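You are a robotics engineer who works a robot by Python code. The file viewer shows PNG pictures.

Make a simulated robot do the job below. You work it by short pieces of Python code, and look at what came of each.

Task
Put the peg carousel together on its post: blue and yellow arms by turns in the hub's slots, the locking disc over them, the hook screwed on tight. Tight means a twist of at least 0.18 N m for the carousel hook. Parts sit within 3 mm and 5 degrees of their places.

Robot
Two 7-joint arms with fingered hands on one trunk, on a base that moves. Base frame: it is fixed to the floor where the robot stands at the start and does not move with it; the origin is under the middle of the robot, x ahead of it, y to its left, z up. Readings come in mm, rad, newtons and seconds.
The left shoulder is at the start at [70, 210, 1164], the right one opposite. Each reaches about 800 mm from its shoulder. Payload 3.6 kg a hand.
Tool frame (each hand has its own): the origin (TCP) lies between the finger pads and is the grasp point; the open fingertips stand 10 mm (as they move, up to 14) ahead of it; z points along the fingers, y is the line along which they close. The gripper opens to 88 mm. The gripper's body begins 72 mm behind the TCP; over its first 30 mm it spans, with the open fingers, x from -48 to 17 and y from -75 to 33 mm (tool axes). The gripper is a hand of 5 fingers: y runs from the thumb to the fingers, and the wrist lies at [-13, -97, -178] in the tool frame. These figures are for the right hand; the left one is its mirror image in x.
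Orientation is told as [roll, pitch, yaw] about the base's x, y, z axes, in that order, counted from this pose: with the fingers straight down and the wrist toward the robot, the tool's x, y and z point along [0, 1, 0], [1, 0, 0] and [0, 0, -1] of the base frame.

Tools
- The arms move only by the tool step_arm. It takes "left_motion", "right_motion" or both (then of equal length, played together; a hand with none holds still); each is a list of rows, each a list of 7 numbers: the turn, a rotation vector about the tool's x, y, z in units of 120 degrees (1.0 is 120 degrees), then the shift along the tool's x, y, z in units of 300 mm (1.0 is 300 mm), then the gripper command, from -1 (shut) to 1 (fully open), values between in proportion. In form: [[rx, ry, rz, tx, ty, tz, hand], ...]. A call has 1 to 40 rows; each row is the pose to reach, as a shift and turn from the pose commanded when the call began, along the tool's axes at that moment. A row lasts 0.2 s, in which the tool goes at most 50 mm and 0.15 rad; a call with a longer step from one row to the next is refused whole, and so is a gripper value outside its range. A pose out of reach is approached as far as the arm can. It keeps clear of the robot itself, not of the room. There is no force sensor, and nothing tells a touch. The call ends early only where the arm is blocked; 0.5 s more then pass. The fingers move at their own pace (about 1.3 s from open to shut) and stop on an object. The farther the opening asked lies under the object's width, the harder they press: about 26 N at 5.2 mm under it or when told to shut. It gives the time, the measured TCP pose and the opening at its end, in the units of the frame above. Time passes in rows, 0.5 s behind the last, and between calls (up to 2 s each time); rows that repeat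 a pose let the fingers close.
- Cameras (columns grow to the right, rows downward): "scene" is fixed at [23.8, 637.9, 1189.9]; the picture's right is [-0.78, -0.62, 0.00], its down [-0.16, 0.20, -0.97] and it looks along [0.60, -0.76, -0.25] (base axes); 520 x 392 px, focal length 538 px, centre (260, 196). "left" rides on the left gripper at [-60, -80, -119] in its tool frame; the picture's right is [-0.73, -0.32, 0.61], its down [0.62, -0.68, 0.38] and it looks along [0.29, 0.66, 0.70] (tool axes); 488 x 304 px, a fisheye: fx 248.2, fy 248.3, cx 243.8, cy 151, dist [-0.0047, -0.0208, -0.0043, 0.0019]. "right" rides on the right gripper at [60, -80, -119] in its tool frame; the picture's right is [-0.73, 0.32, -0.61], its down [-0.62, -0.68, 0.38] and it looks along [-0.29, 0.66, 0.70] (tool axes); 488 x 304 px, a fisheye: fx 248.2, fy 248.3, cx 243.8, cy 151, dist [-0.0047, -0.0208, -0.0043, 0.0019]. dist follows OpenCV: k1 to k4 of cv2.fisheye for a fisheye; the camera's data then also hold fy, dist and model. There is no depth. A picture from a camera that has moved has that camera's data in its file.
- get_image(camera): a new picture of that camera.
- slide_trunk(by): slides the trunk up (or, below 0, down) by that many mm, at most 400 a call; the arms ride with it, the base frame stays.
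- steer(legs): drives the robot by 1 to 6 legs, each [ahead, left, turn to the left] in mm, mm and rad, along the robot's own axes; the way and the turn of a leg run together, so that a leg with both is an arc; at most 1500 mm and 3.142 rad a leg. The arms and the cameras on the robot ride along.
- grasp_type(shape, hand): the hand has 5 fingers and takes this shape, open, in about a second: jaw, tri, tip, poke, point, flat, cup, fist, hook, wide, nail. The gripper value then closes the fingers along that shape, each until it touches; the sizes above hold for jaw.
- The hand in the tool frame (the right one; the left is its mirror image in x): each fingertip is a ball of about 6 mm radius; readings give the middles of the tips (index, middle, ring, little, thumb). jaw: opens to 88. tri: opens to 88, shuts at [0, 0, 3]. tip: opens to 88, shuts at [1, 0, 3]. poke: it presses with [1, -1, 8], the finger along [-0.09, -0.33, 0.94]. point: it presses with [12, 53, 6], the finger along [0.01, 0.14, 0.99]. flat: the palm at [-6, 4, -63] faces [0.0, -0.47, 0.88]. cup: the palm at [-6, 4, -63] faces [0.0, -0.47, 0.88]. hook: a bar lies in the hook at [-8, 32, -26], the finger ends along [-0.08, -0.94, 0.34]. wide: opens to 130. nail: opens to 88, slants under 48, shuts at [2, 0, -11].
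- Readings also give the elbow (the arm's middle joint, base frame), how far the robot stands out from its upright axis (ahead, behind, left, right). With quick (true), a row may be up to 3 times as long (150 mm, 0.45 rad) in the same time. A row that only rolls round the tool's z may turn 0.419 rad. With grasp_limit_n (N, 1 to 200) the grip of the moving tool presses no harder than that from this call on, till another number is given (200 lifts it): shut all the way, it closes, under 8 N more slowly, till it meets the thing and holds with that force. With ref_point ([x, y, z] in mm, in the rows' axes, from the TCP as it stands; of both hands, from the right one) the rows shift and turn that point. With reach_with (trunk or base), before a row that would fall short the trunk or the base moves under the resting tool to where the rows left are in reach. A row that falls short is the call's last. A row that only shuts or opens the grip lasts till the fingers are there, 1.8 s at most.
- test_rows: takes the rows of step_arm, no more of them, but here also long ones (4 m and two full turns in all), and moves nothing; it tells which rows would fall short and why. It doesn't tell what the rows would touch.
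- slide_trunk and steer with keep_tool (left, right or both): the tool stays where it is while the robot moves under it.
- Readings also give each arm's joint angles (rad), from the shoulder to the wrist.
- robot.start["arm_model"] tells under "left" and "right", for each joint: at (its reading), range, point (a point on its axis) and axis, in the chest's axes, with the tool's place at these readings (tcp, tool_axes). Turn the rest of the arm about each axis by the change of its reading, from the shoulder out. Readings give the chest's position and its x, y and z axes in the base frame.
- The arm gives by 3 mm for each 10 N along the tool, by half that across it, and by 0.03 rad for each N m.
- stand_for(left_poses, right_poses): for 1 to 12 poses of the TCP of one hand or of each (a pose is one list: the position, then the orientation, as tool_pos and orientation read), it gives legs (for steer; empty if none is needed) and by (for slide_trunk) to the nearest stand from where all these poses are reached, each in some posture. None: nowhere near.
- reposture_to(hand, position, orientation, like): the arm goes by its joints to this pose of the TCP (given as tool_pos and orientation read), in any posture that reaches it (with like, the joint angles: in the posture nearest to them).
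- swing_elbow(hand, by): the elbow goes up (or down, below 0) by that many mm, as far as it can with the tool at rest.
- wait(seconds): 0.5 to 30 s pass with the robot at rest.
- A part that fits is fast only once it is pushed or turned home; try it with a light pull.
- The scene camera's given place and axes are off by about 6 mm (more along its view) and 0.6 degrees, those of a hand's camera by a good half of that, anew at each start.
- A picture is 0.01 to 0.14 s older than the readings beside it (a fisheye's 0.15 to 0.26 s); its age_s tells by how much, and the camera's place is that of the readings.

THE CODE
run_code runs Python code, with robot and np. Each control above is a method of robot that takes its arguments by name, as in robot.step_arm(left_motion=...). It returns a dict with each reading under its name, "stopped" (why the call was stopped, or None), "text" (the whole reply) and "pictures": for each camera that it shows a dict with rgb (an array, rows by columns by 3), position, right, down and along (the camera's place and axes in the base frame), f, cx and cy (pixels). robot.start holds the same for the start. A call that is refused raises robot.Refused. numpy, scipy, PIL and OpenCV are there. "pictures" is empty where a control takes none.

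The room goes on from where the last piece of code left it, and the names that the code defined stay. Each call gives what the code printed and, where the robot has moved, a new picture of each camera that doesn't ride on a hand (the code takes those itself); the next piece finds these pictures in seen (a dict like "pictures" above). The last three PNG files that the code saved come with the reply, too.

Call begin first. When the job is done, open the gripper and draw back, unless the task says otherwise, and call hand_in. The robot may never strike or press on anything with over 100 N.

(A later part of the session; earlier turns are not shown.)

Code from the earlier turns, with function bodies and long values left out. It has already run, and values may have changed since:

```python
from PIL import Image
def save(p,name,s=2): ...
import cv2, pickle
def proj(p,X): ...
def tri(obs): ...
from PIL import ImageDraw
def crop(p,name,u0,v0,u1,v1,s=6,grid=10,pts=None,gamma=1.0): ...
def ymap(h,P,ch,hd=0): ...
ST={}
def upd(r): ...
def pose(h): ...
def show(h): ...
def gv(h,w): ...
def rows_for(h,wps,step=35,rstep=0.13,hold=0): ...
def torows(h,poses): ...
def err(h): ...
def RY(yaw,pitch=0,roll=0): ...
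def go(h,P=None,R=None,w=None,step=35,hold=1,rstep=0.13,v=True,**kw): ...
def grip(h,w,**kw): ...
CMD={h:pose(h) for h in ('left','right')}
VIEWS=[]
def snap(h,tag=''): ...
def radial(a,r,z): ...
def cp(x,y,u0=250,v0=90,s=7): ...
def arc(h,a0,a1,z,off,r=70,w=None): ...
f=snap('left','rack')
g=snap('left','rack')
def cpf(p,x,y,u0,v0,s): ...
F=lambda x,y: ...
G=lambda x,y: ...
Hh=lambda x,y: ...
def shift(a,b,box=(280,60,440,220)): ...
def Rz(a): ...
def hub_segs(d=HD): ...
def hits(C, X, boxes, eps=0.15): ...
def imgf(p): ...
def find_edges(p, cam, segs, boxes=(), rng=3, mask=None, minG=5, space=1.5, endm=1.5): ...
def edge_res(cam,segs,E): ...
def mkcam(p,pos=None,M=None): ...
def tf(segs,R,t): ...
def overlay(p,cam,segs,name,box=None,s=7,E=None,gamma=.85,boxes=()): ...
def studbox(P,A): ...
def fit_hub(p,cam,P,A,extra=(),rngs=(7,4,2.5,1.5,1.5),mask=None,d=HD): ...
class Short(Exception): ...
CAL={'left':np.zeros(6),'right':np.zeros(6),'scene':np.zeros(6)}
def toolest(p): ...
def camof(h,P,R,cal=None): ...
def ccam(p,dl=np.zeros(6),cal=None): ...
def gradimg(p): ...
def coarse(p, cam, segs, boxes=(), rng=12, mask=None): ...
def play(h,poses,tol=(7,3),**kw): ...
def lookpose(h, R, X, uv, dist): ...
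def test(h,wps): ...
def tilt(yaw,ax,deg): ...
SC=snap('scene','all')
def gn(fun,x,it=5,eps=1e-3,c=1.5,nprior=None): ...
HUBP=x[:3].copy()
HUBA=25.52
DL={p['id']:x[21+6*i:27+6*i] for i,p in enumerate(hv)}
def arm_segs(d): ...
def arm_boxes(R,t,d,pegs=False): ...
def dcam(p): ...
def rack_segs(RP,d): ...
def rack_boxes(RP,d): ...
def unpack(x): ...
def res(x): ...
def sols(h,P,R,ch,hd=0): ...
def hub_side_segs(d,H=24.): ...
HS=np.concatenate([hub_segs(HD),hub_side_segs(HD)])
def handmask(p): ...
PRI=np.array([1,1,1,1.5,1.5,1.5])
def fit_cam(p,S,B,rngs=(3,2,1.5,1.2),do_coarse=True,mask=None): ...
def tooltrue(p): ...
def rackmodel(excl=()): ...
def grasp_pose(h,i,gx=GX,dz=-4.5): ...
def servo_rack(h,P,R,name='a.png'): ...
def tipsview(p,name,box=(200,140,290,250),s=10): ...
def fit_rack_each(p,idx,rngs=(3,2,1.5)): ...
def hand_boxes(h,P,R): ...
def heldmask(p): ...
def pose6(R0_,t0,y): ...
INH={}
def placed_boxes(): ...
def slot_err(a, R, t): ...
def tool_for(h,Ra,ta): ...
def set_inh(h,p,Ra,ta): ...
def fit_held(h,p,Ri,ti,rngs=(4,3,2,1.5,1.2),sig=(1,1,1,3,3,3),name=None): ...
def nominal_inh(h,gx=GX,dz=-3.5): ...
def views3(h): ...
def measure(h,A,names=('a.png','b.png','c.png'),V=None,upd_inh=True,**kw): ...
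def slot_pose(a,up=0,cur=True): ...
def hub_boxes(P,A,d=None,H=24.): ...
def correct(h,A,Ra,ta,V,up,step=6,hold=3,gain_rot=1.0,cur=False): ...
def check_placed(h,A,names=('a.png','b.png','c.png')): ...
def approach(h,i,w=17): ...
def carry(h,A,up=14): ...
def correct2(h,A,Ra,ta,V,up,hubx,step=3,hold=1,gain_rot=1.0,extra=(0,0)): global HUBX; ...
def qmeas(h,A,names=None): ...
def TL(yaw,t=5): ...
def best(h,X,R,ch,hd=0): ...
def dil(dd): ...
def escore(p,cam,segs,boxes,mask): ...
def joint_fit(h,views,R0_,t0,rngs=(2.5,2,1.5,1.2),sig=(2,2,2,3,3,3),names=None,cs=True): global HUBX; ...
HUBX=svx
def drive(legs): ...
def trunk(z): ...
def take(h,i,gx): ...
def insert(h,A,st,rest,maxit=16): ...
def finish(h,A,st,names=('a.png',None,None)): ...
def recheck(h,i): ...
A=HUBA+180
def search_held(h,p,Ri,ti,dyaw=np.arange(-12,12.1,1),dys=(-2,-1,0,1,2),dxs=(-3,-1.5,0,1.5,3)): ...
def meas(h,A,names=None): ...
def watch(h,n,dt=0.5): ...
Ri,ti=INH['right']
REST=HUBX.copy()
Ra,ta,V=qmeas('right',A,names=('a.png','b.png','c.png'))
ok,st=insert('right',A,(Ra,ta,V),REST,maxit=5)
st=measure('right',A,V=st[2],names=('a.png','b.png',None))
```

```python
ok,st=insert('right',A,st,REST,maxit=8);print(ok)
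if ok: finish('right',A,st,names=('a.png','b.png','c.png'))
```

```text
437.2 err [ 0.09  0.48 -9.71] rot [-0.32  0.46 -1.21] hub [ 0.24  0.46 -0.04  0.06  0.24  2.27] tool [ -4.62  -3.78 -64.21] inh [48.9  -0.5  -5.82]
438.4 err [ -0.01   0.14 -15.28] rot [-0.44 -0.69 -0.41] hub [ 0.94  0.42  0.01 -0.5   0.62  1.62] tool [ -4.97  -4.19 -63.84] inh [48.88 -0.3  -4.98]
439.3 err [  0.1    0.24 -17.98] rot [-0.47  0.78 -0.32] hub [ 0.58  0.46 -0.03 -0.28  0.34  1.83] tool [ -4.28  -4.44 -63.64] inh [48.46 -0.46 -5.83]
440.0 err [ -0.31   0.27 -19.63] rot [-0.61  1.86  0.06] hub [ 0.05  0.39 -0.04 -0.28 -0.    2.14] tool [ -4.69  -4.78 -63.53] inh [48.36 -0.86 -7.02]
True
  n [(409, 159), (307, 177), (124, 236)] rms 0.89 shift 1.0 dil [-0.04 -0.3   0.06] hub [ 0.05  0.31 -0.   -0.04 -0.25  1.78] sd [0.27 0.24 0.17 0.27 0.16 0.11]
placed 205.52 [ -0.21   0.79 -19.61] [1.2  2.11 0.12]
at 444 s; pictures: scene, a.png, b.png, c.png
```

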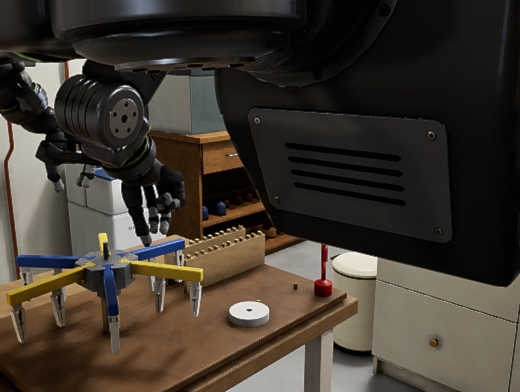

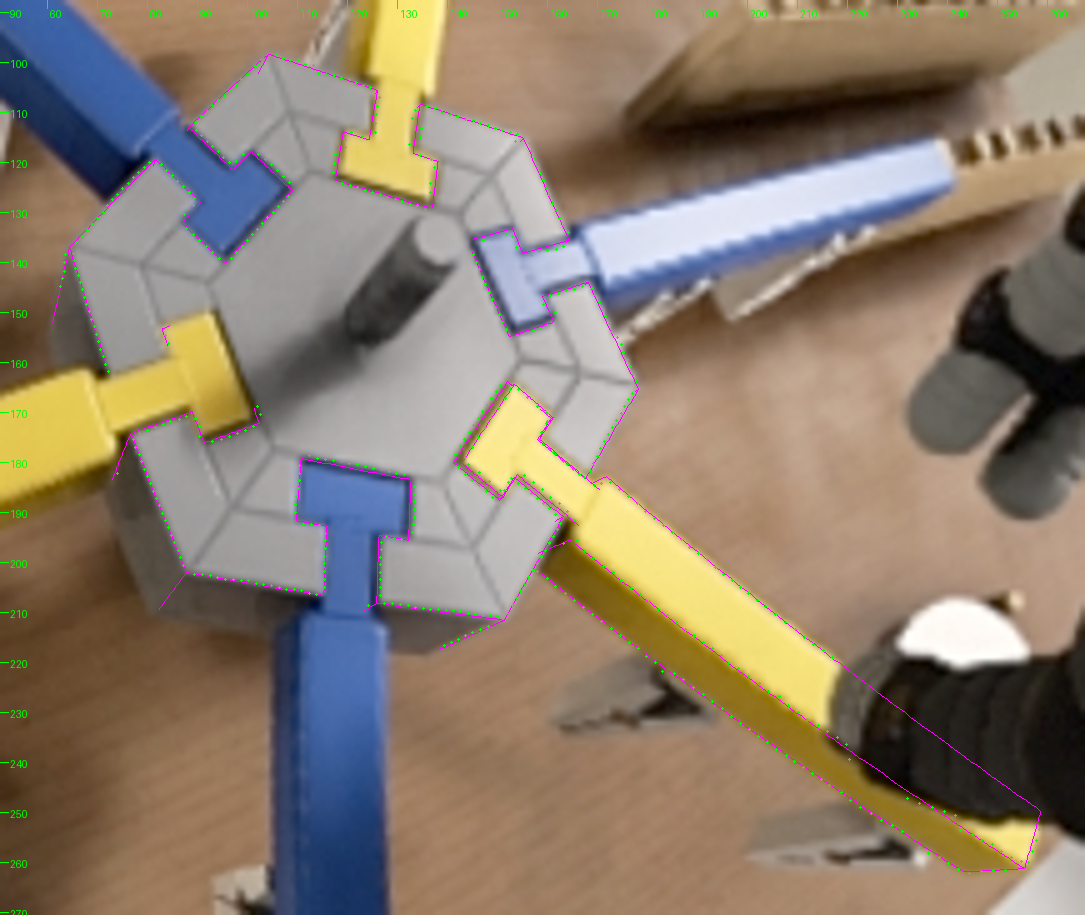

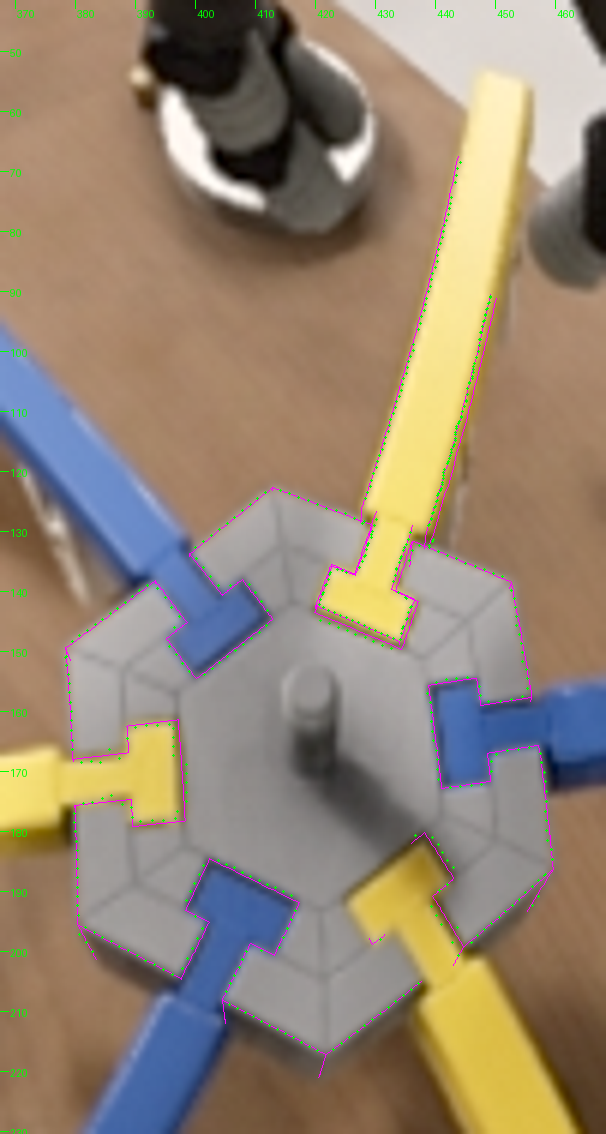

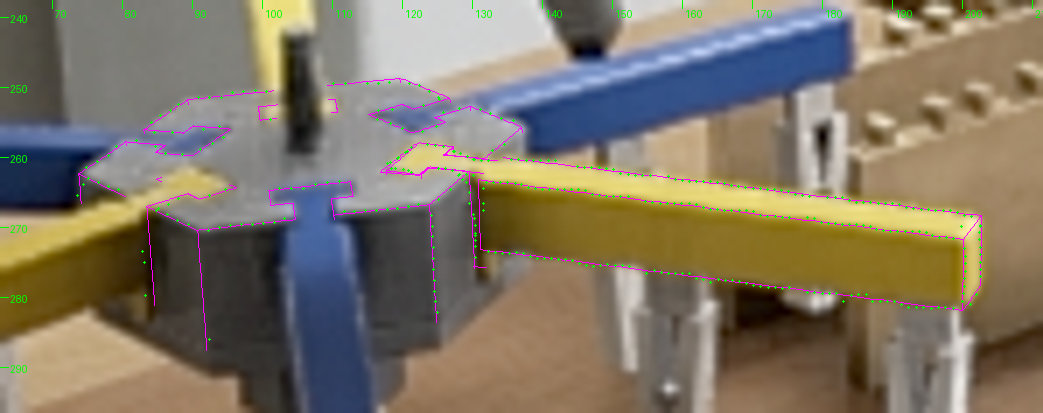

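```python
go('right',CMD['right'][0]+[0,0,70],v=False);go('right',[540,40,1060],RY(20),grasp_limit_n=200);show('right')
go('left',[725,215,1085],RY(-85))
drive([[0,-180,0]]);show('left');show('right')
go('left',[640,330,1060],RY(-40));show('left')
DISC=np.array([493,82,828.]);HOOK=np.array([442,-47,816.])
print(tri([(ccam(SC),248.5,309.5),(dcam(f),1290/3-.5,405/3-.5),(dcam(VIEWS[17]),139/2-.5,355/2-.5)]))
print(sols('right',[520,20,900],RY(20),np.array(ST['chest position'])))
go('right',[520,20,930],RY(20),hold=3);show('right');D1=snap('right','disc');save(D1,'a.png',3)
```

```text
right at [ 540.6   41.6 1060.2] [ 0.23 -0.06 20.17] err [0.6 1.6 0.2] [0.23 0.02 0.17] w 25.9
right [ 540.6   41.6 1060.2] [ 0.23 -0.06 20.17] w 25.9 q [ 2.46  1.27 -2.52  2.4   1.17 -0.87  0.89] el [ 271.4 -226.8 1300.6] chest [121.6, 268.7, 1233.2]
left at [ 722.9  214.1 1085. ] [ -0.17  -0.06 -85.08] err [-2.1 -0.9  0. ] [-0.07  0.17 -0.08] w 25.4
[118.9, 87.2, -0.002] [120.3, 84.9, 1226.4] [663.0, 267.0, 291.0, 575.0]
left [ 722.3   30.4 1085.1] [ -0.23   0.11 -85.2 ] w 25.4 q [ 1.67  0.14 -1.64  0.92  2.14 -1.11 -0.82] el [ 495.7  311.4 1259.1] chest [120.3, 84.9, 1226.4]
right [ 539.6 -144.4 1060.2] [ 0.23  0.06 19.77] w 25.9 q [ 2.48  1.28 -2.51  2.4   1.2  -0.89  0.87] el [ 271.9 -410.8 1296.3] chest [120.3, 84.9, 1226.4]
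left at [ 638.  331. 1061.] [ -0.17  -0.29 -40.39] err [-2.  1.  1.] [-0.32 -0.11 -0.39] w 25.4
left [ 638.  331. 1061.] [ -0.17  -0.29 -40.39] w 25.4 q [ 1.9   1.17 -1.93  1.9   1.67 -0.83  0.01] el [ 328.6  568.4 1261.4] chest [121.8, 87.5, 1225.2]
(array([493.55,  79.5 , 828.27]), [array([-0.2, -0.1]), array([ 0.9, -0.2]), array([0.4, 1. ])])
['A m=0.23 q=[ 1.7   0.55 -2.3   2.28  0.44 -1.06  1.85] el=[ 461. -266. 1242.]', 'B m=0.17 q=[ 1.52  0.66 -2.1   2.28 -2.69  1.15 -1.49] el=[ 445. -292. 1197.]']
right at [522.2  21.4 929. ] [ 0.    0.11 19.77] err [ 2.2  1.4 -1. ] [-0.04  0.11 -0.23] w 25.9
right [522.2  21.4 929. ] [ 0.    0.11 19.77] w 25.9 q [ 1.65  0.66 -2.12  2.34  0.54 -1.14  1.68] el [ 446.1 -288.2 1231.4] chest [121.3, 90.1, 1224.9]
at 458 s; pictures: scene, a.png
```

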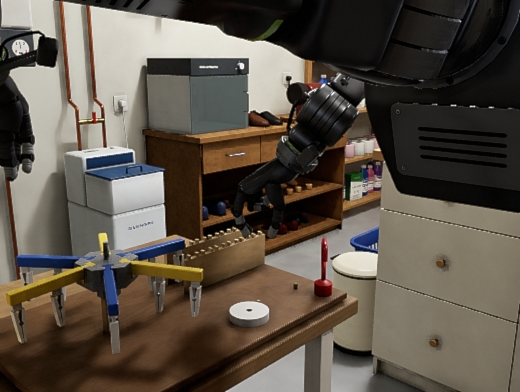

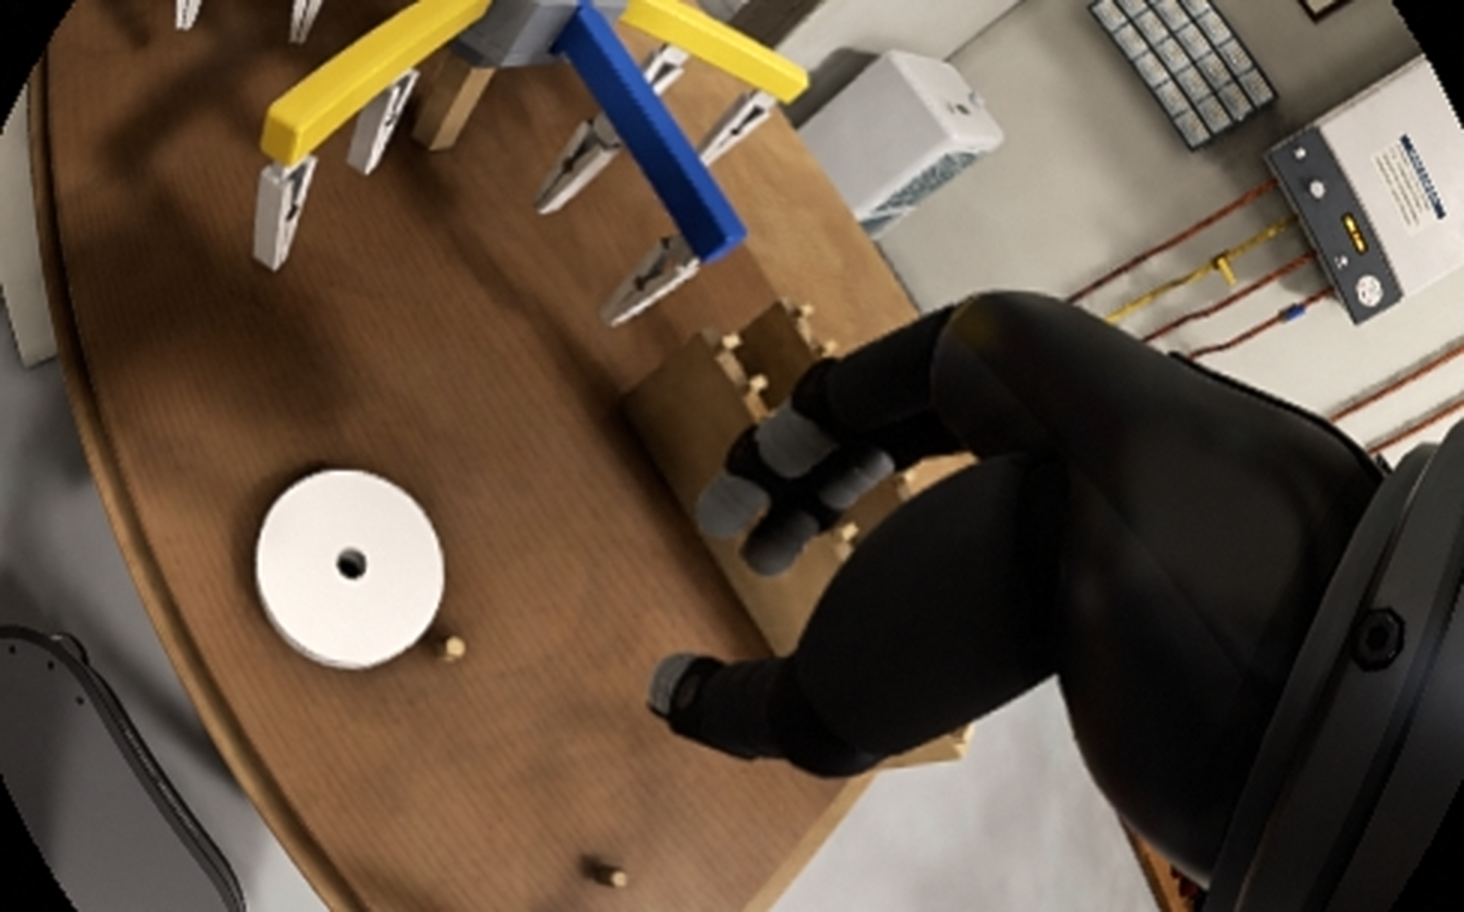

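```python
def circ(r,z=0,n=16):
    a=np.linspace(0,2*np.pi,n+1);P=np.c_[r*np.cos(a),r*np.sin(a),np.full(n+1,z)];return P
def circ_pts(C,R,r,z,n):
    a=np.linspace(0,2*np.pi,n,endpoint=False);X=np.c_[r*np.cos(a),r*np.sin(a),np.full(n,z)];T=np.c_[-np.sin(a),np.cos(a),np.zeros(n)]
    return X@R.T+C,T@R.T
def tsegs(X,T,L=3.): return np.stack([X-T*L,X+T*L],1)
def cyl_segs(C,R,r,z0,z1,campos,n=60,top=True,bot=True,sides=True):
    # tangent bits of the top rim (z1), the near part of the bottom rim (z0), and the two outline lines
    out=[];v=R.T@(campos-C);a0=np.arctan2(v[1],v[0]);da=np.arccos(min(1,r/max(np.hypot(*v[:2]),1e-6)))
    def bits(a,z):
        X=np.c_[r*np.cos(a),r*np.sin(a),np.full(len(a),z)];T=np.c_[-np.sin(a),np.cos(a),np.zeros(len(a))];return tsegs(X,T,.05)
    if top: out.append(bits(np.linspace(0,2*np.pi,n,endpoint=False),z1))
    if bot: out.append(bits(a0+np.linspace(-da,da,n//3)*.9,z0))
    if sides:
        for s in(1,-1):
            zs=np.linspace(z0,z1,10)[1:-1];X=np.c_[np.full(8,r*np.cos(a0+s*da)),np.full(8,r*np.sin(a0+s*da)),zs];out.append(tsegs(X,np.tile([0,0,1.],(8,1)),.05))
    return np.concatenate(out)@R.T+C
def fe(p,cam,S,B=(),rg=2,mask=None,minG=6): return find_edges(p,cam,S,B,rg,mask,minG=minG,space=1e3,endm=-0.2)
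_fe=find_edges
def fe(p,cam,S,B=(),rg=2,mask=None,minG=6):
    # point-like segments: stretch them so that one sample falls on the middle
    M=S.mean(1);D=S[:,1]-S[:,0];D/=np.linalg.norm(D,axis=1)[:,None];px=np.linalg.norm(proj(cam,M+D*.1)-proj(cam,M),axis=1)*10
    L=(1.75/np.maximum(px,.05))[:,None]
    return _fe(p,cam,np.stack([M-D*L,M+D*L],1),B,rg,mask,minG=minG,space=5,endm=1.5)
def dots(p,cam,S,name,E=None,box=None,s=8,gamma=.8):
    uv=proj(cam,S.mean(1))
    if box is None:
        lo=np.maximum(uv.min(0)-14,0).astype(int);hi=np.minimum(uv.max(0)+14,p['rgb'].shape[1::-1]).astype(int);box=(*map(int,lo),*map(int,hi))
    s=max(2,min(s,int(1200/max(box[2]-box[0],box[3]-box[1]))))
    crop(p,name,*box,s=s,gamma=gamma,pts=uv)
    if E is not None:
        im=Image.open(name);d=ImageDraw.Draw(im)
        for u in (E[2]-box[:2]+.5)*s: d.ellipse([u[0]-1,u[1]-1,u[0]+1,u[1]+1],fill=(0,255,0))
        im.save(name)
I3=np.eye(3)
def disc_segs(C,R,d,cp,hole=True):
    S=[cyl_segs(C,R,d[0],-d[1],0,cp,n=72)]
    if hole: S.append(cyl_segs(C,R,d[2],-1,0,cp,n=16,bot=False,sides=False))
    return np.concatenate(S)
dv=[SC,f,VIEWS[17],VIEWS[18],VIEWS[19],VIEWS[33],D1,g]
x=np.r_[493.5,79.5,828.3,28.5,12,4.3,np.zeros(3*len(dv))]
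def dc(i,y):
    p=dv[i];return ccam(p) if p['cam']=='scene' else ccam(p,DL.get(p['id'],p.get('dl',np.zeros(6)))+np.r_[y[6+3*i:9+3*i],0,0,0])
for rg in(4,3,2,1.5):
    Es=[fe(p,dc(i,x),disc_segs(x[:3],I3,x[3:6],dc(i,x)['position']),rg=rg,mask=handmask(p),minG=10) for i,p in enumerate(dv)]
    x,r,sd=gn(lambda y:np.concatenate([edge_res(dc(i,y),disc_segs(y[:3],I3,y[3:6],dc(i,y)['position']),Es[i])/.4 for i in range(len(dv))]+[y[6:]/.6]),x,it=2,nprior=3*len(dv))
print(x[:6],sd[:6],x[6:].reshape(-1,3),r.std());DISC=x[:3].copy();DD=x[3:6].copy()
dots(dv[0],dc(0,x),disc_segs(x[:3],I3,x[3:6],dc(0,x)['position']),'a.png',Es[0],s=12)
dots(dv[6],dc(6,x),disc_segs(x[:3],I3,x[3:6],dc(6,x)['position']),'b.png',Es[6])
sv_=[SC]+[VIEWS[i] for i in(2,3,4,5,14,15,16,20,22,24,26)]
y=np.r_[4.,25.]
for rg in(3,2,1.5):
    Es=[fe(p,dcam(p),cyl_segs(HUBP,I3,y[0],0,y[1],dcam(p)['position'],n=20,bot=False),rg=rg,minG=6) for p in sv_]
    y,r,sd=gn(lambda y:np.concatenate([edge_res(dcam(p),cyl_segs(HUBP,I3,y[0],0,y[1],dcam(p)['position'],n=20,bot=False),E)/.4 for p,E in zip(sv_,Es)]),y,it=2)
print('stud',y,sd);p=sv_[3];dots(p,dcam(p),cyl_segs(HUBP,I3,y[0],0,y[1],dcam(p)['position'],n=20,bot=False),'c.png',Es[3],s=14)
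print('pin',tri([(ccam(SC),257.7,299.7),(dcam(f),1192/3-.5,368/3-.5),(ccam(D1),455/3-.5,647/3-.5)]))
```

```text
[493.3   78.7  827.67  29.24  11.68   4.36] [0.15 0.17 0.12 0.03 0.12 0.04] [[ 0.    0.    0.  ]
 [-1.26 -0.66 -0.11]
 [ 0.19 -1.18 -0.19]
 [-0.44  0.25  0.09]
 [ 0.   -1.16  0.26]
 [ 0.13  0.07 -0.71]
 [-1.6   0.43  0.06]
 [-0.68 -0.65  0.65]] 0.6280112128327073
stud [ 3.62 25.37] [0.02 0.06]
pin (array([507.48,  41.06, 825.51]), [array([-0.3,  0.1]), array([-0.5, -0.4]), array([-0.6, -0. ])])
at 458 s; pictures: a.png, b.png, c.png
```

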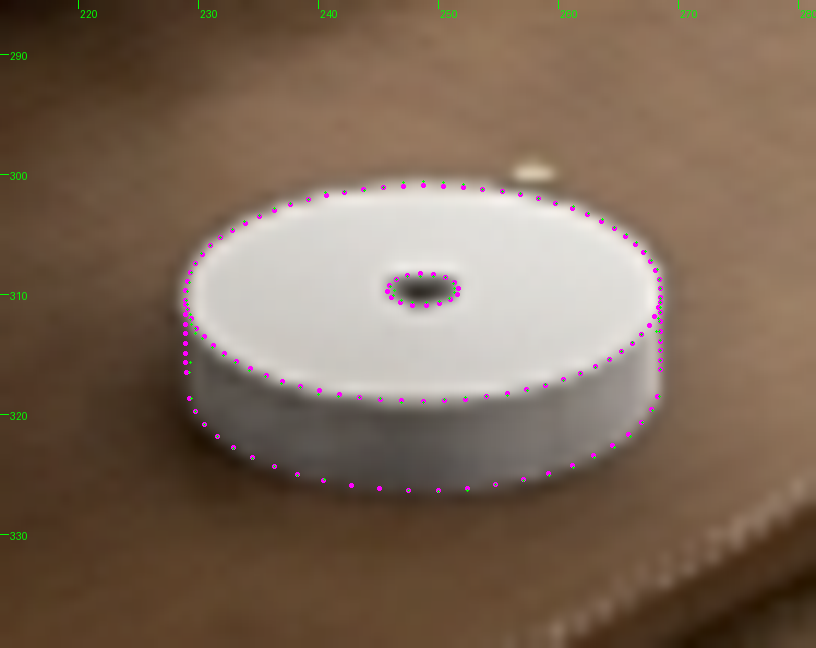

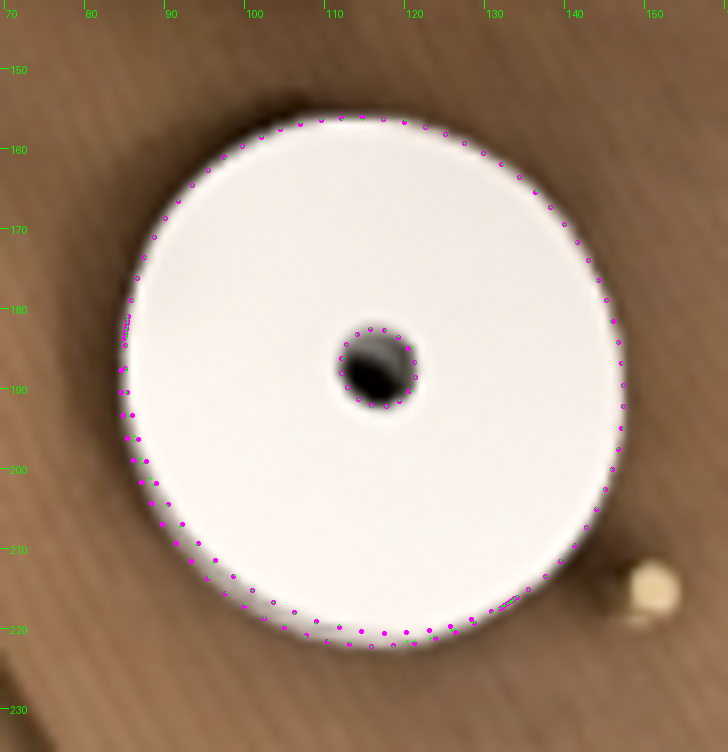

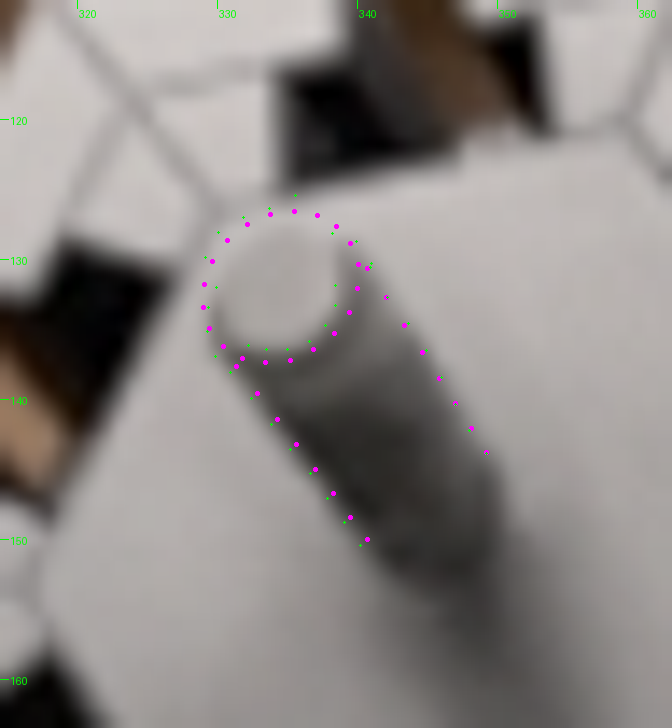

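```python
go('right',[530,10,1030],RY(20),v=False);go('right',[560,-220,1050],RY(30))
YD=-25
go('left',[540,200,1030],RY(YD),w=74,v=False)
go('left',np.r_[DISC[:2],990],v=False)
go('left',np.r_[DISC[:2],850],step=20,hold=3);show('left');print(ST['left_fingertips'])
def see_disc(h,name='a.png'):
    p=snap(h,'disc');dl=np.zeros(6);m=handmask(p)
    for rg in(6,4,2.5,1.5):
        cam=ccam(p,dl);S=disc_segs(DISC,I3,DD,cam['position']);E=fe(p,cam,S,rg=rg,minG=25,mask=MK(p))
        dl,r,sd=gn(lambda y:np.r_[edge_res(ccam(p,y),S,E)/.4,y/[1.5,1.5,.8,1,1,1]],dl,it=2,nprior=6)
    p['dl']=dl;dots(p,ccam(p,dl),S,name,E,box=(170,90,330,290) if h=='left' else None,s=6);Pt,Rt=tooltrue(p);print('tcp-disc',Pt-DISC,'true-cmd',Pt-CMD[h][0],r.std(),len(r));return Pt
def MK(p):
    a=p['rgb'].astype(float).mean(2);return handmask(p)&(cv2.dilate((a>170).astype(np.uint8),np.ones((5,5),np.uint8))==0)
Pt=see_disc('left')
```

```text
right at [ 561.3 -219.8 1048.6] [ 0.11 -0.23 30.08] err [ 1.3  0.2 -1.4] [ 0.21 -0.14  0.08] w 26.0
left at [492.4  79.2 849.1] [ -0.23  -0.17 -25.15] err [-0.9  0.5 -0.9] [-0.28 -0.06 -0.15] w 75.8
left [492.4  79.2 849.1] [ -0.23  -0.17 -25.15] w 75.8 q [ 1.45  0.35 -2.19  2.15  0.36 -1.18  1.83] el [ 481.1  379.  1171.2] chest [120.0, 87.2, 1223.1]
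[[-7.4, 43.3, 4.1], [7.0, 43.2, 3.2], [20.8, -6.2, -47.2], [30.7, -6.9, -51.9], [-0.3, -43.7, 2.7]]
tcp-disc [-0.7   1.17 22.03] true-cmd [-0.7   1.17 -0.3 ] 0.577169820930394 85
at 469 s; pictures: scene, a.png
```

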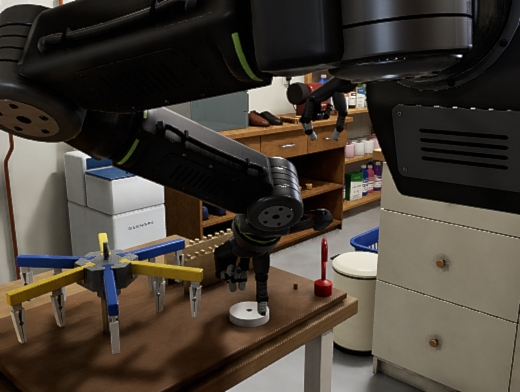

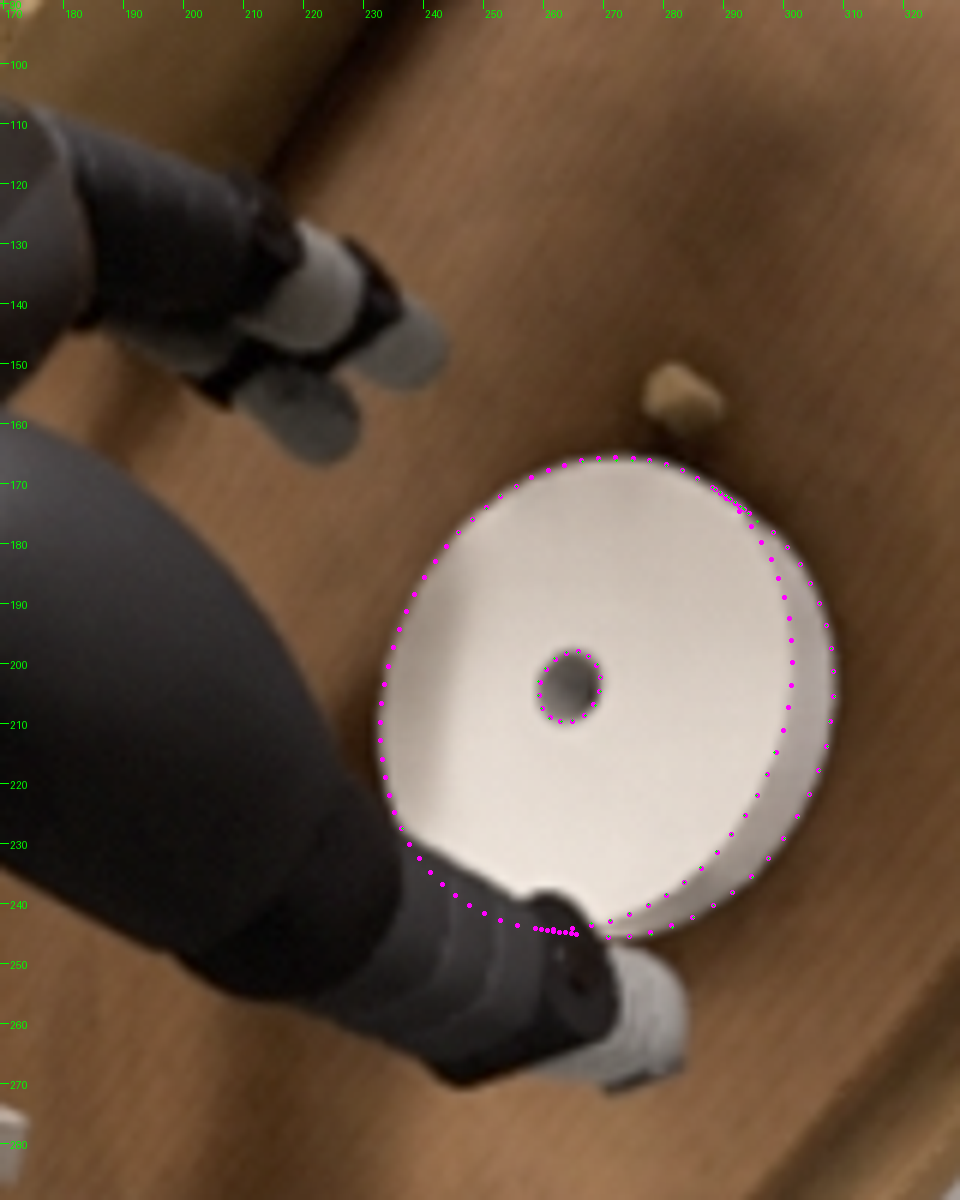

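```python
off=Pt-CMD['left'][0]
go('left',DISC+[0,0,-0.8]-off,step=6,hold=3);Pt=see_disc('left')
grip('left',0,grasp_limit_n=6);grip('left',0,grasp_limit_n=15);print(ST['left_fingertips'])
go('left',CMD['left'][0]+[0,0,16],step=4,hold=0,v=False);go('left',CMD['left'][0]+[0,0,50],step=12,hold=3);print(ST['left_fingertips'])
p=snap('left','held');crop(p,'b.png',170,90,330,290,s=6,gamma=.8);crop(snap('scene'),'c.png',200,220,300,330,s=8,gamma=.8)
```

```text
left at [494.2  76.4 826.1] [ -0.23  -0.17 -25.15] err [ 0.21 -1.13 -1.07] [-0.28 -0.06 -0.15] w 75.8
tcp-disc [ 0.73 -1.81 -1.33] true-cmd [ 0.03 -0.64 -0.83] 0.5412514771149355 56
left at [494.2  76.4 826.1] [ -0.17  -0.17 -25.27] err [ 0.21 -1.13 -1.07] [-0.23 -0.08 -0.27] w 57.0
left at [494.2  76.4 826. ] [ -0.17  -0.17 -25.27] err [ 0.21 -1.13 -1.17] [-0.23 -0.08 -0.27] w 49.6
[[-8.1, 26.6, 3.4], [7.2, 27.5, 2.7], [21.4, -5.9, -50.8], [29.5, -7.4, -55.9], [-0.3, -35.6, 1.0]]
left at [494.1  77.5 891.5] [ -0.23  -0.17 -25.21] err [ 0.11 -0.03 -1.67] [-0.28 -0.06 -0.21] w 49.6
[[-8.1, 26.6, 3.4], [7.2, 27.5, 2.7], [21.5, -4.3, -55.6], [31.2, -3.6, -59.0], [0.5, -35.2, 3.0]]
at 476 s; pictures: scene, a.png, b.png, c.png
```

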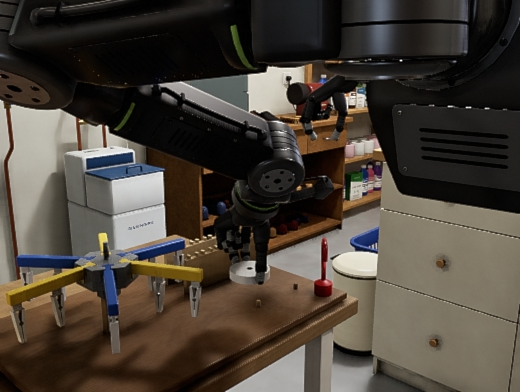

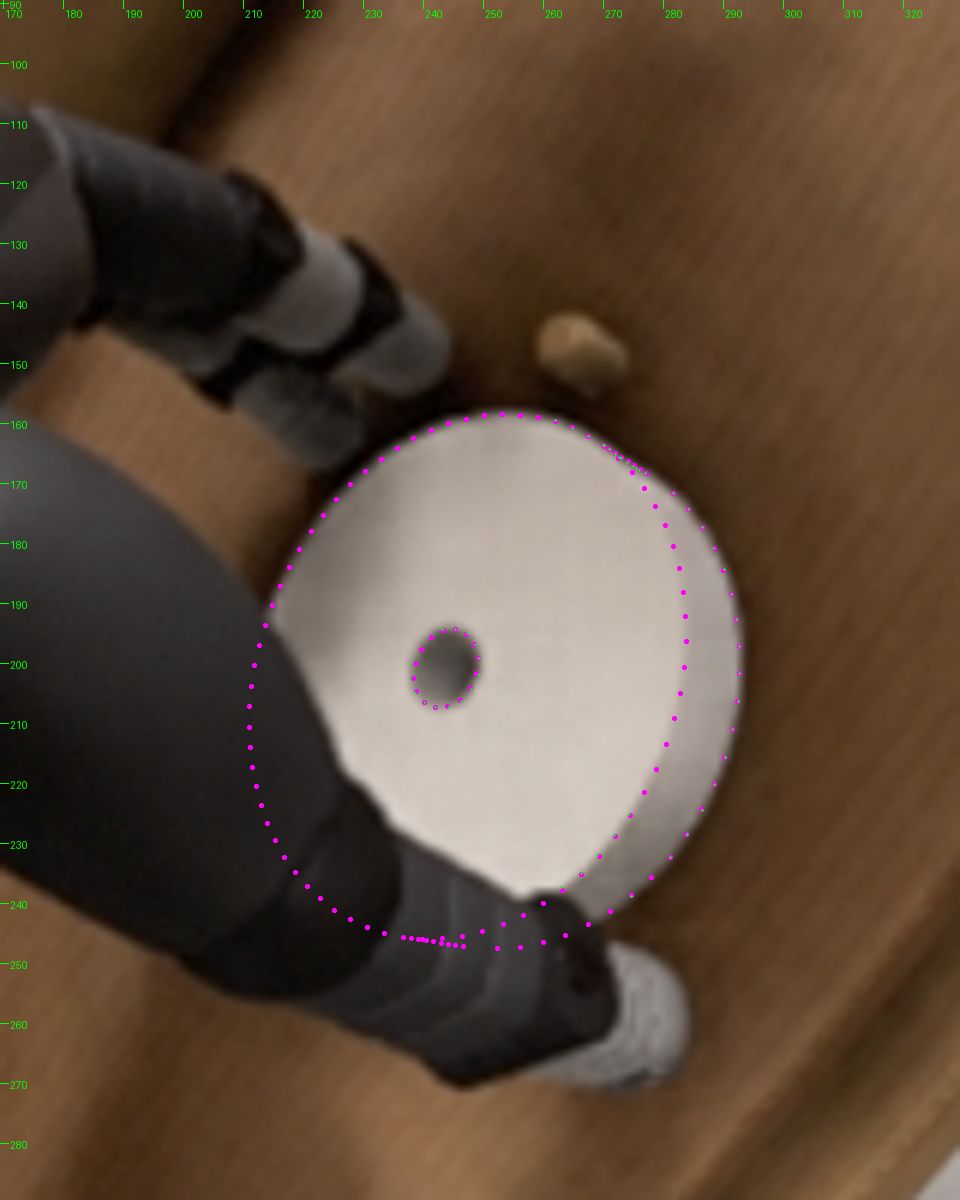

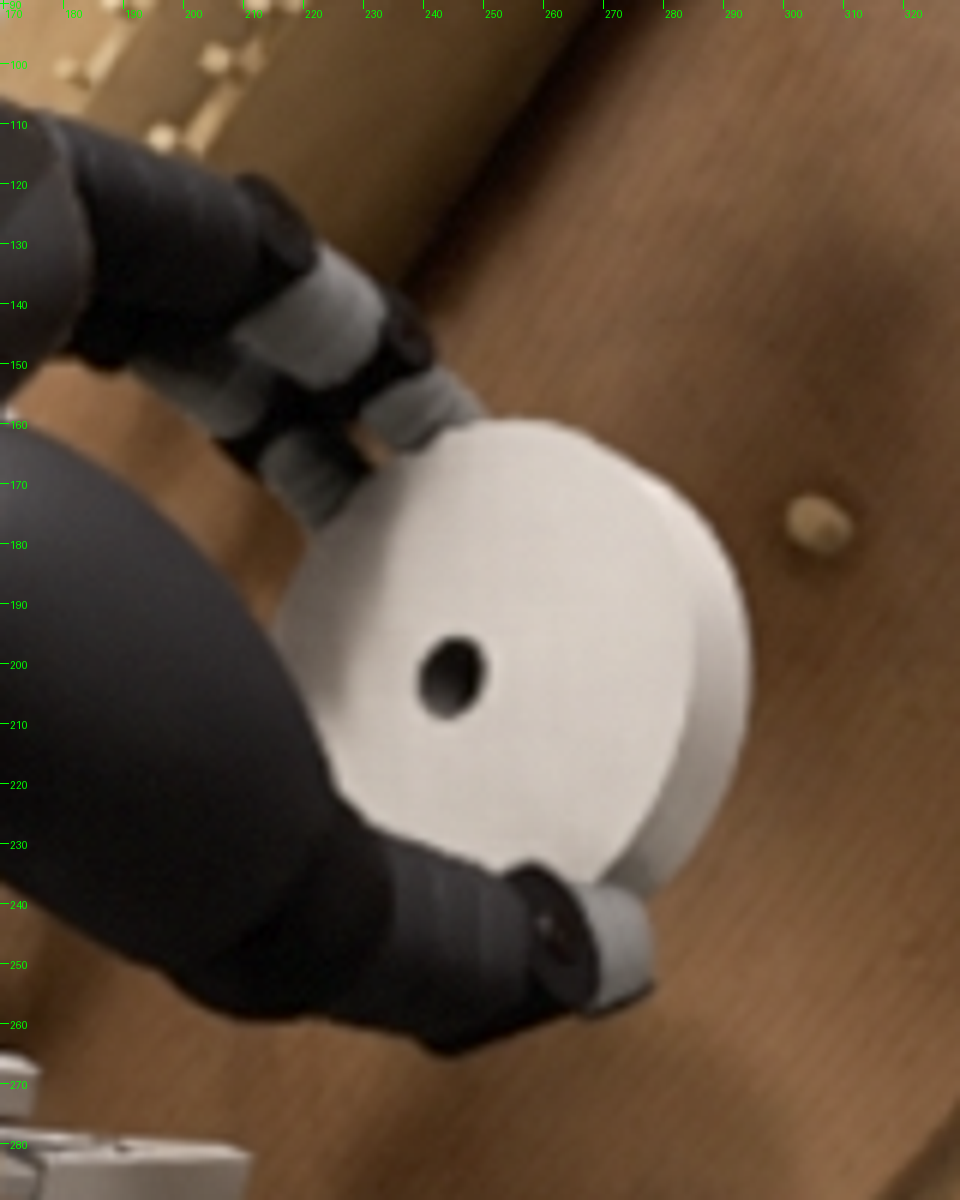

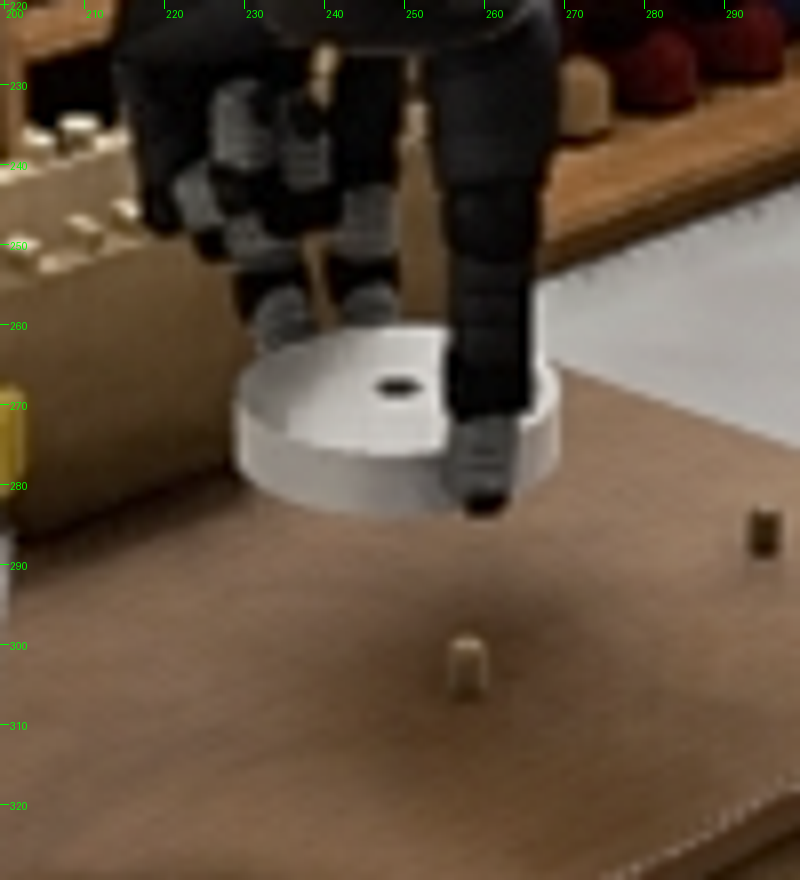

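```python
def cyl_boxes(C,R,r,z0,z1,n=4):
    return [(R@Rz(90*k/n),C,(-r*.73,-r*.73,z0),(r*.73,r*.73,z1)) for k in range(n)]
def in_cyl(cp,X,C,R,r,z0,z1):
    t=np.linspace(0.55,0.997,120);Q=((cp+(X[:,None]-cp)*t[None,:,None])-C)@R
    return ((np.hypot(Q[...,0],Q[...,1])<r)&(Q[...,2]>z0)&(Q[...,2]<z1)).any(1)
def wide_boxes(h,P,R,tips):
    sg=1 if h=='right' else -1;yf=tips[:2,1].mean();yt=tips[4,1];out=[]
    for lo,hi in [((-15,yf-7,-14),(15,yf+16,10)),((-17,yf-4,-80),(19,max(yf+25,55),-8)),((-9,yt-9,-25),(9,yt+8,10)),((-11,yt-18,-80),(24,yt+16,-20)),((-48,-75,-200),(25,62,-45))]:
        xs=sorted([sg*lo[0],sg*hi[0]]); out.append((R,P,(xs[0],lo[1],lo[2]),(xs[1],hi[1],hi[2])))
    return out
def split(S,L=2.):
    out=[]
    for a,b in S:
        l=np.linalg.norm(b-a)
        if l<3: continue
        n=max(1,int((l-2)/L)+1);t=np.linspace(1/l,1-1/l,n) if n>1 else np.array([.5]);d=(b-a)/l
        out.append(tsegs(a+(b-a)*t[:,None],np.tile(d,(n,1)),.05))
    return np.concatenate(out)
HSP=split(HS,1.2)
def own_mask(p):
    a=p['rgb'].astype(float);m=np.zeros(a.shape[:2],np.uint8);tp=p['tips'];c=mkcam(p,*camof(p['cam'],np.zeros(3),I3));sg=1 if p['cam']=='right' else -1
    poly=np.array([(0,130),(60,150),(105,120),(165,98),(185,100),(228,120),(238,150),(225,178),(215,190),(228,222),(215,258),(150,235),(115,304),(0,304)])
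    if sg>0: poly[:,0]=487-poly[:,0]
    cv2.fillPoly(m,[poly.astype(np.int32)],1)
    def ln(a,b,w): cv2.line(m,tuple(proj(c,a)[0].round().astype(int).tolist()),tuple(proj(c,b)[0].round().astype(int).tolist()),1,w)
    for t in tp[:2]: ln(t,t+[0,16,-22],24)
    ln(tp[4],tp[4]+[0,-5,-18],27);ln(tp[4]+[0,-5,-18],np.array([sg*5,-25,-60.]),36)
    return m>0
def fit_obj(h,V,R0_,t0,segfun,occl,names=None,rngs=(4,3,2,1.5,1.2),sig=(3,3,2,3,3,.01),extra_occl=None,hubfix=False):
    global HUBX
    n=len(V);V[0]['te']=toolest(V[0]);hb=wide_boxes(h,*V[0]['te'],V[0]['tips']);Bh=hub_boxes(HUBP,HUBA)+placed_boxes();Rh0=Rz(HUBA)
    masks=[own_mask(p) if p['cam']==h else handmask(p) for p in V]
    x=np.zeros(12+6*n);x[6:12]=HUBX
    def cm(i,y):
        p=V[i]; return ccam(p,y[12+6*i:18+6*i]) if p['cam']!='scene' else ccam(p,cal=CAL['scene']+y[12+6*i:18+6*i])
    pri=np.concatenate([PRI*(0.03 if p['cam']=='scene' else 1) for p in V])
    for rg in rngs:
        R,t=pose6(R0_,t0,x[:6]);Hp=pose6(Rh0,HUBP,x[6:12]);Sh=tf(HSP,*Hp);Es=[]
        for i,p in enumerate(V):
            cam=cm(i,x);cp=cam['position'];B=([] if p['cam']==h else hb)
            k=~occl(cp,Sh.mean(1),R,t)
            if extra_occl is not None: k&=~extra_occl(cp,Sh.mean(1))
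            So=segfun(t,R,cp);loc=(So-t)@R
            Es.append((k,fe(p,cam,Sh[k],Bh+B,min(rg,2.5),masks[i]),loc,fe(p,cam,So,B,rg if p['cam']!='scene' else min(rg,2.5),masks[i],minG=8)))
        def fun(y):
            Ro_=pose6(R0_,t0,y[:6]);Sh=tf(HSP,*pose6(Rh0,HUBP,y[6:12]));o=[]
            for i in range(n):
                cam=cm(i,y);o+=[edge_res(cam,Sh[Es[i][0]],Es[i][1])/.4,edge_res(cam,tf(Es[i][2],*Ro_),Es[i][3])/.4]
            return np.concatenate(o+[(y[:6]-np.r_[y[12:15],0,0,0])/sig,(y[6:12]-HUBX)/np.array([.5,.5,.1,.7,.7,1.5]),y[12:]/pri])
        x,r,sd=gn(fun,x,it=2,nprior=len(x))
    R,t=pose6(R0_,t0,x[:6]);V[0]['dl']=x[12:18];HUBX=x[6:12].copy()
    if names:
        for i,nm in enumerate(names):
            if nm:
                S=np.concatenate([tf(HSP,*pose6(Rh0,HUBP,HUBX))[Es[i][0]][Es[i][1][0]],tf(Es[i][2],R,t)]);E=[np.concatenate([a,b]) for a,b in zip(Es[i][1],Es[i][3])]
                dots(V[i],cm(i,x),S,nm,E,gamma=.7)
    print('  n',[(len(e[1][0]),len(e[3][0])) for e in Es],'rms',round(r.std(),2),'hub',HUBX,'sd',sd[:5])
    return R,t
def hubframe(hx=None): return pose6(I3,HUBP,HUBX if hx is None else hx)
def meas_disc(names=None,V=None):
    h='left';V=views3(h) if V is None else V;P,R=toolest(V[0]);Ri,ti=INH[h]
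    Rd,td=fit_obj(h,V,R@Ri,P+R@ti,lambda t,R,cp:disc_segs(t,R,DD,cp),lambda cp,X,R,t:in_cyl(cp,X,t,R,DD[0]+1.5,-DD[1]-1,1),names)
    set_inh(h,V[0],Rd,td);Rh,th=hubframe();b=Rh.T@(td-Rd[:,2]*DD[1]-th)
    print('  disc bottom over hub',b,'tilt',np.degrees(np.cross(Rh[:,2],Rd[:,2])),'inh',INH[h][1],'true-cmd',tooltrue(V[0])[0]-CMD[h][0]);return Rd,td,V
INH['left']=(RY(0).T,np.array([0,-2.5,-1.]))
go('left',np.r_[CMD['left'][0][:2],1000],v=False)
Rl=RY(-60);go('left',np.r_[HUBP[:2],1000]-Rl@[0,-2.5,0],Rl,v=False)
go('left',np.r_[HUBP[:2],965]-Rl@[0,-2.5,0],Rl,step=12,hold=3);show('left')
go('right',HUBP+[45,-200,110],RY(30),v=False);go('right',HUBP+[50,-140,60],RY(30),hold=3)
Rd,td,V=meas_disc(('a.png','b.png','c.png'))
```

```text
left at [623.3 226.4 965.5] [ -0.11  -0.23 -60.16] err [ 0.41 -0.38  0.5 ] [-0.26 -0.01 -0.16] w 50.4
left [623.3 226.4 965.5] [ -0.11  -0.23 -60.16] w 50.4 q [ 1.8   0.87 -2.14  1.86  1.73 -0.51 -0.2 ] el [ 403.2  518.7 1262.6] chest [121.7, 87.4, 1227.2]
right at [668.2  91.7 979.2] [ 0.   -0.17 29.91] err [-3.44  2.75 -1.31] [ 0.09 -0.15 -0.09] w 26.0
  n [(185, 58), (234, 64), (339, 74)] rms 0.91 hub [-0.23 -0.   -0.03  0.17  0.24  1.72] sd [0.22 0.16 0.12 0.25 0.26]
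  disc bottom over hub [ 0.66  2.76 34.21] tilt [ 0.14 -0.9  -0.  ] inh [ 0.57 -3.44 -1.63] true-cmd [ 0.33  1.5  -0.24]
at 485 s; pictures: scene, a.png, b.png, c.png
```

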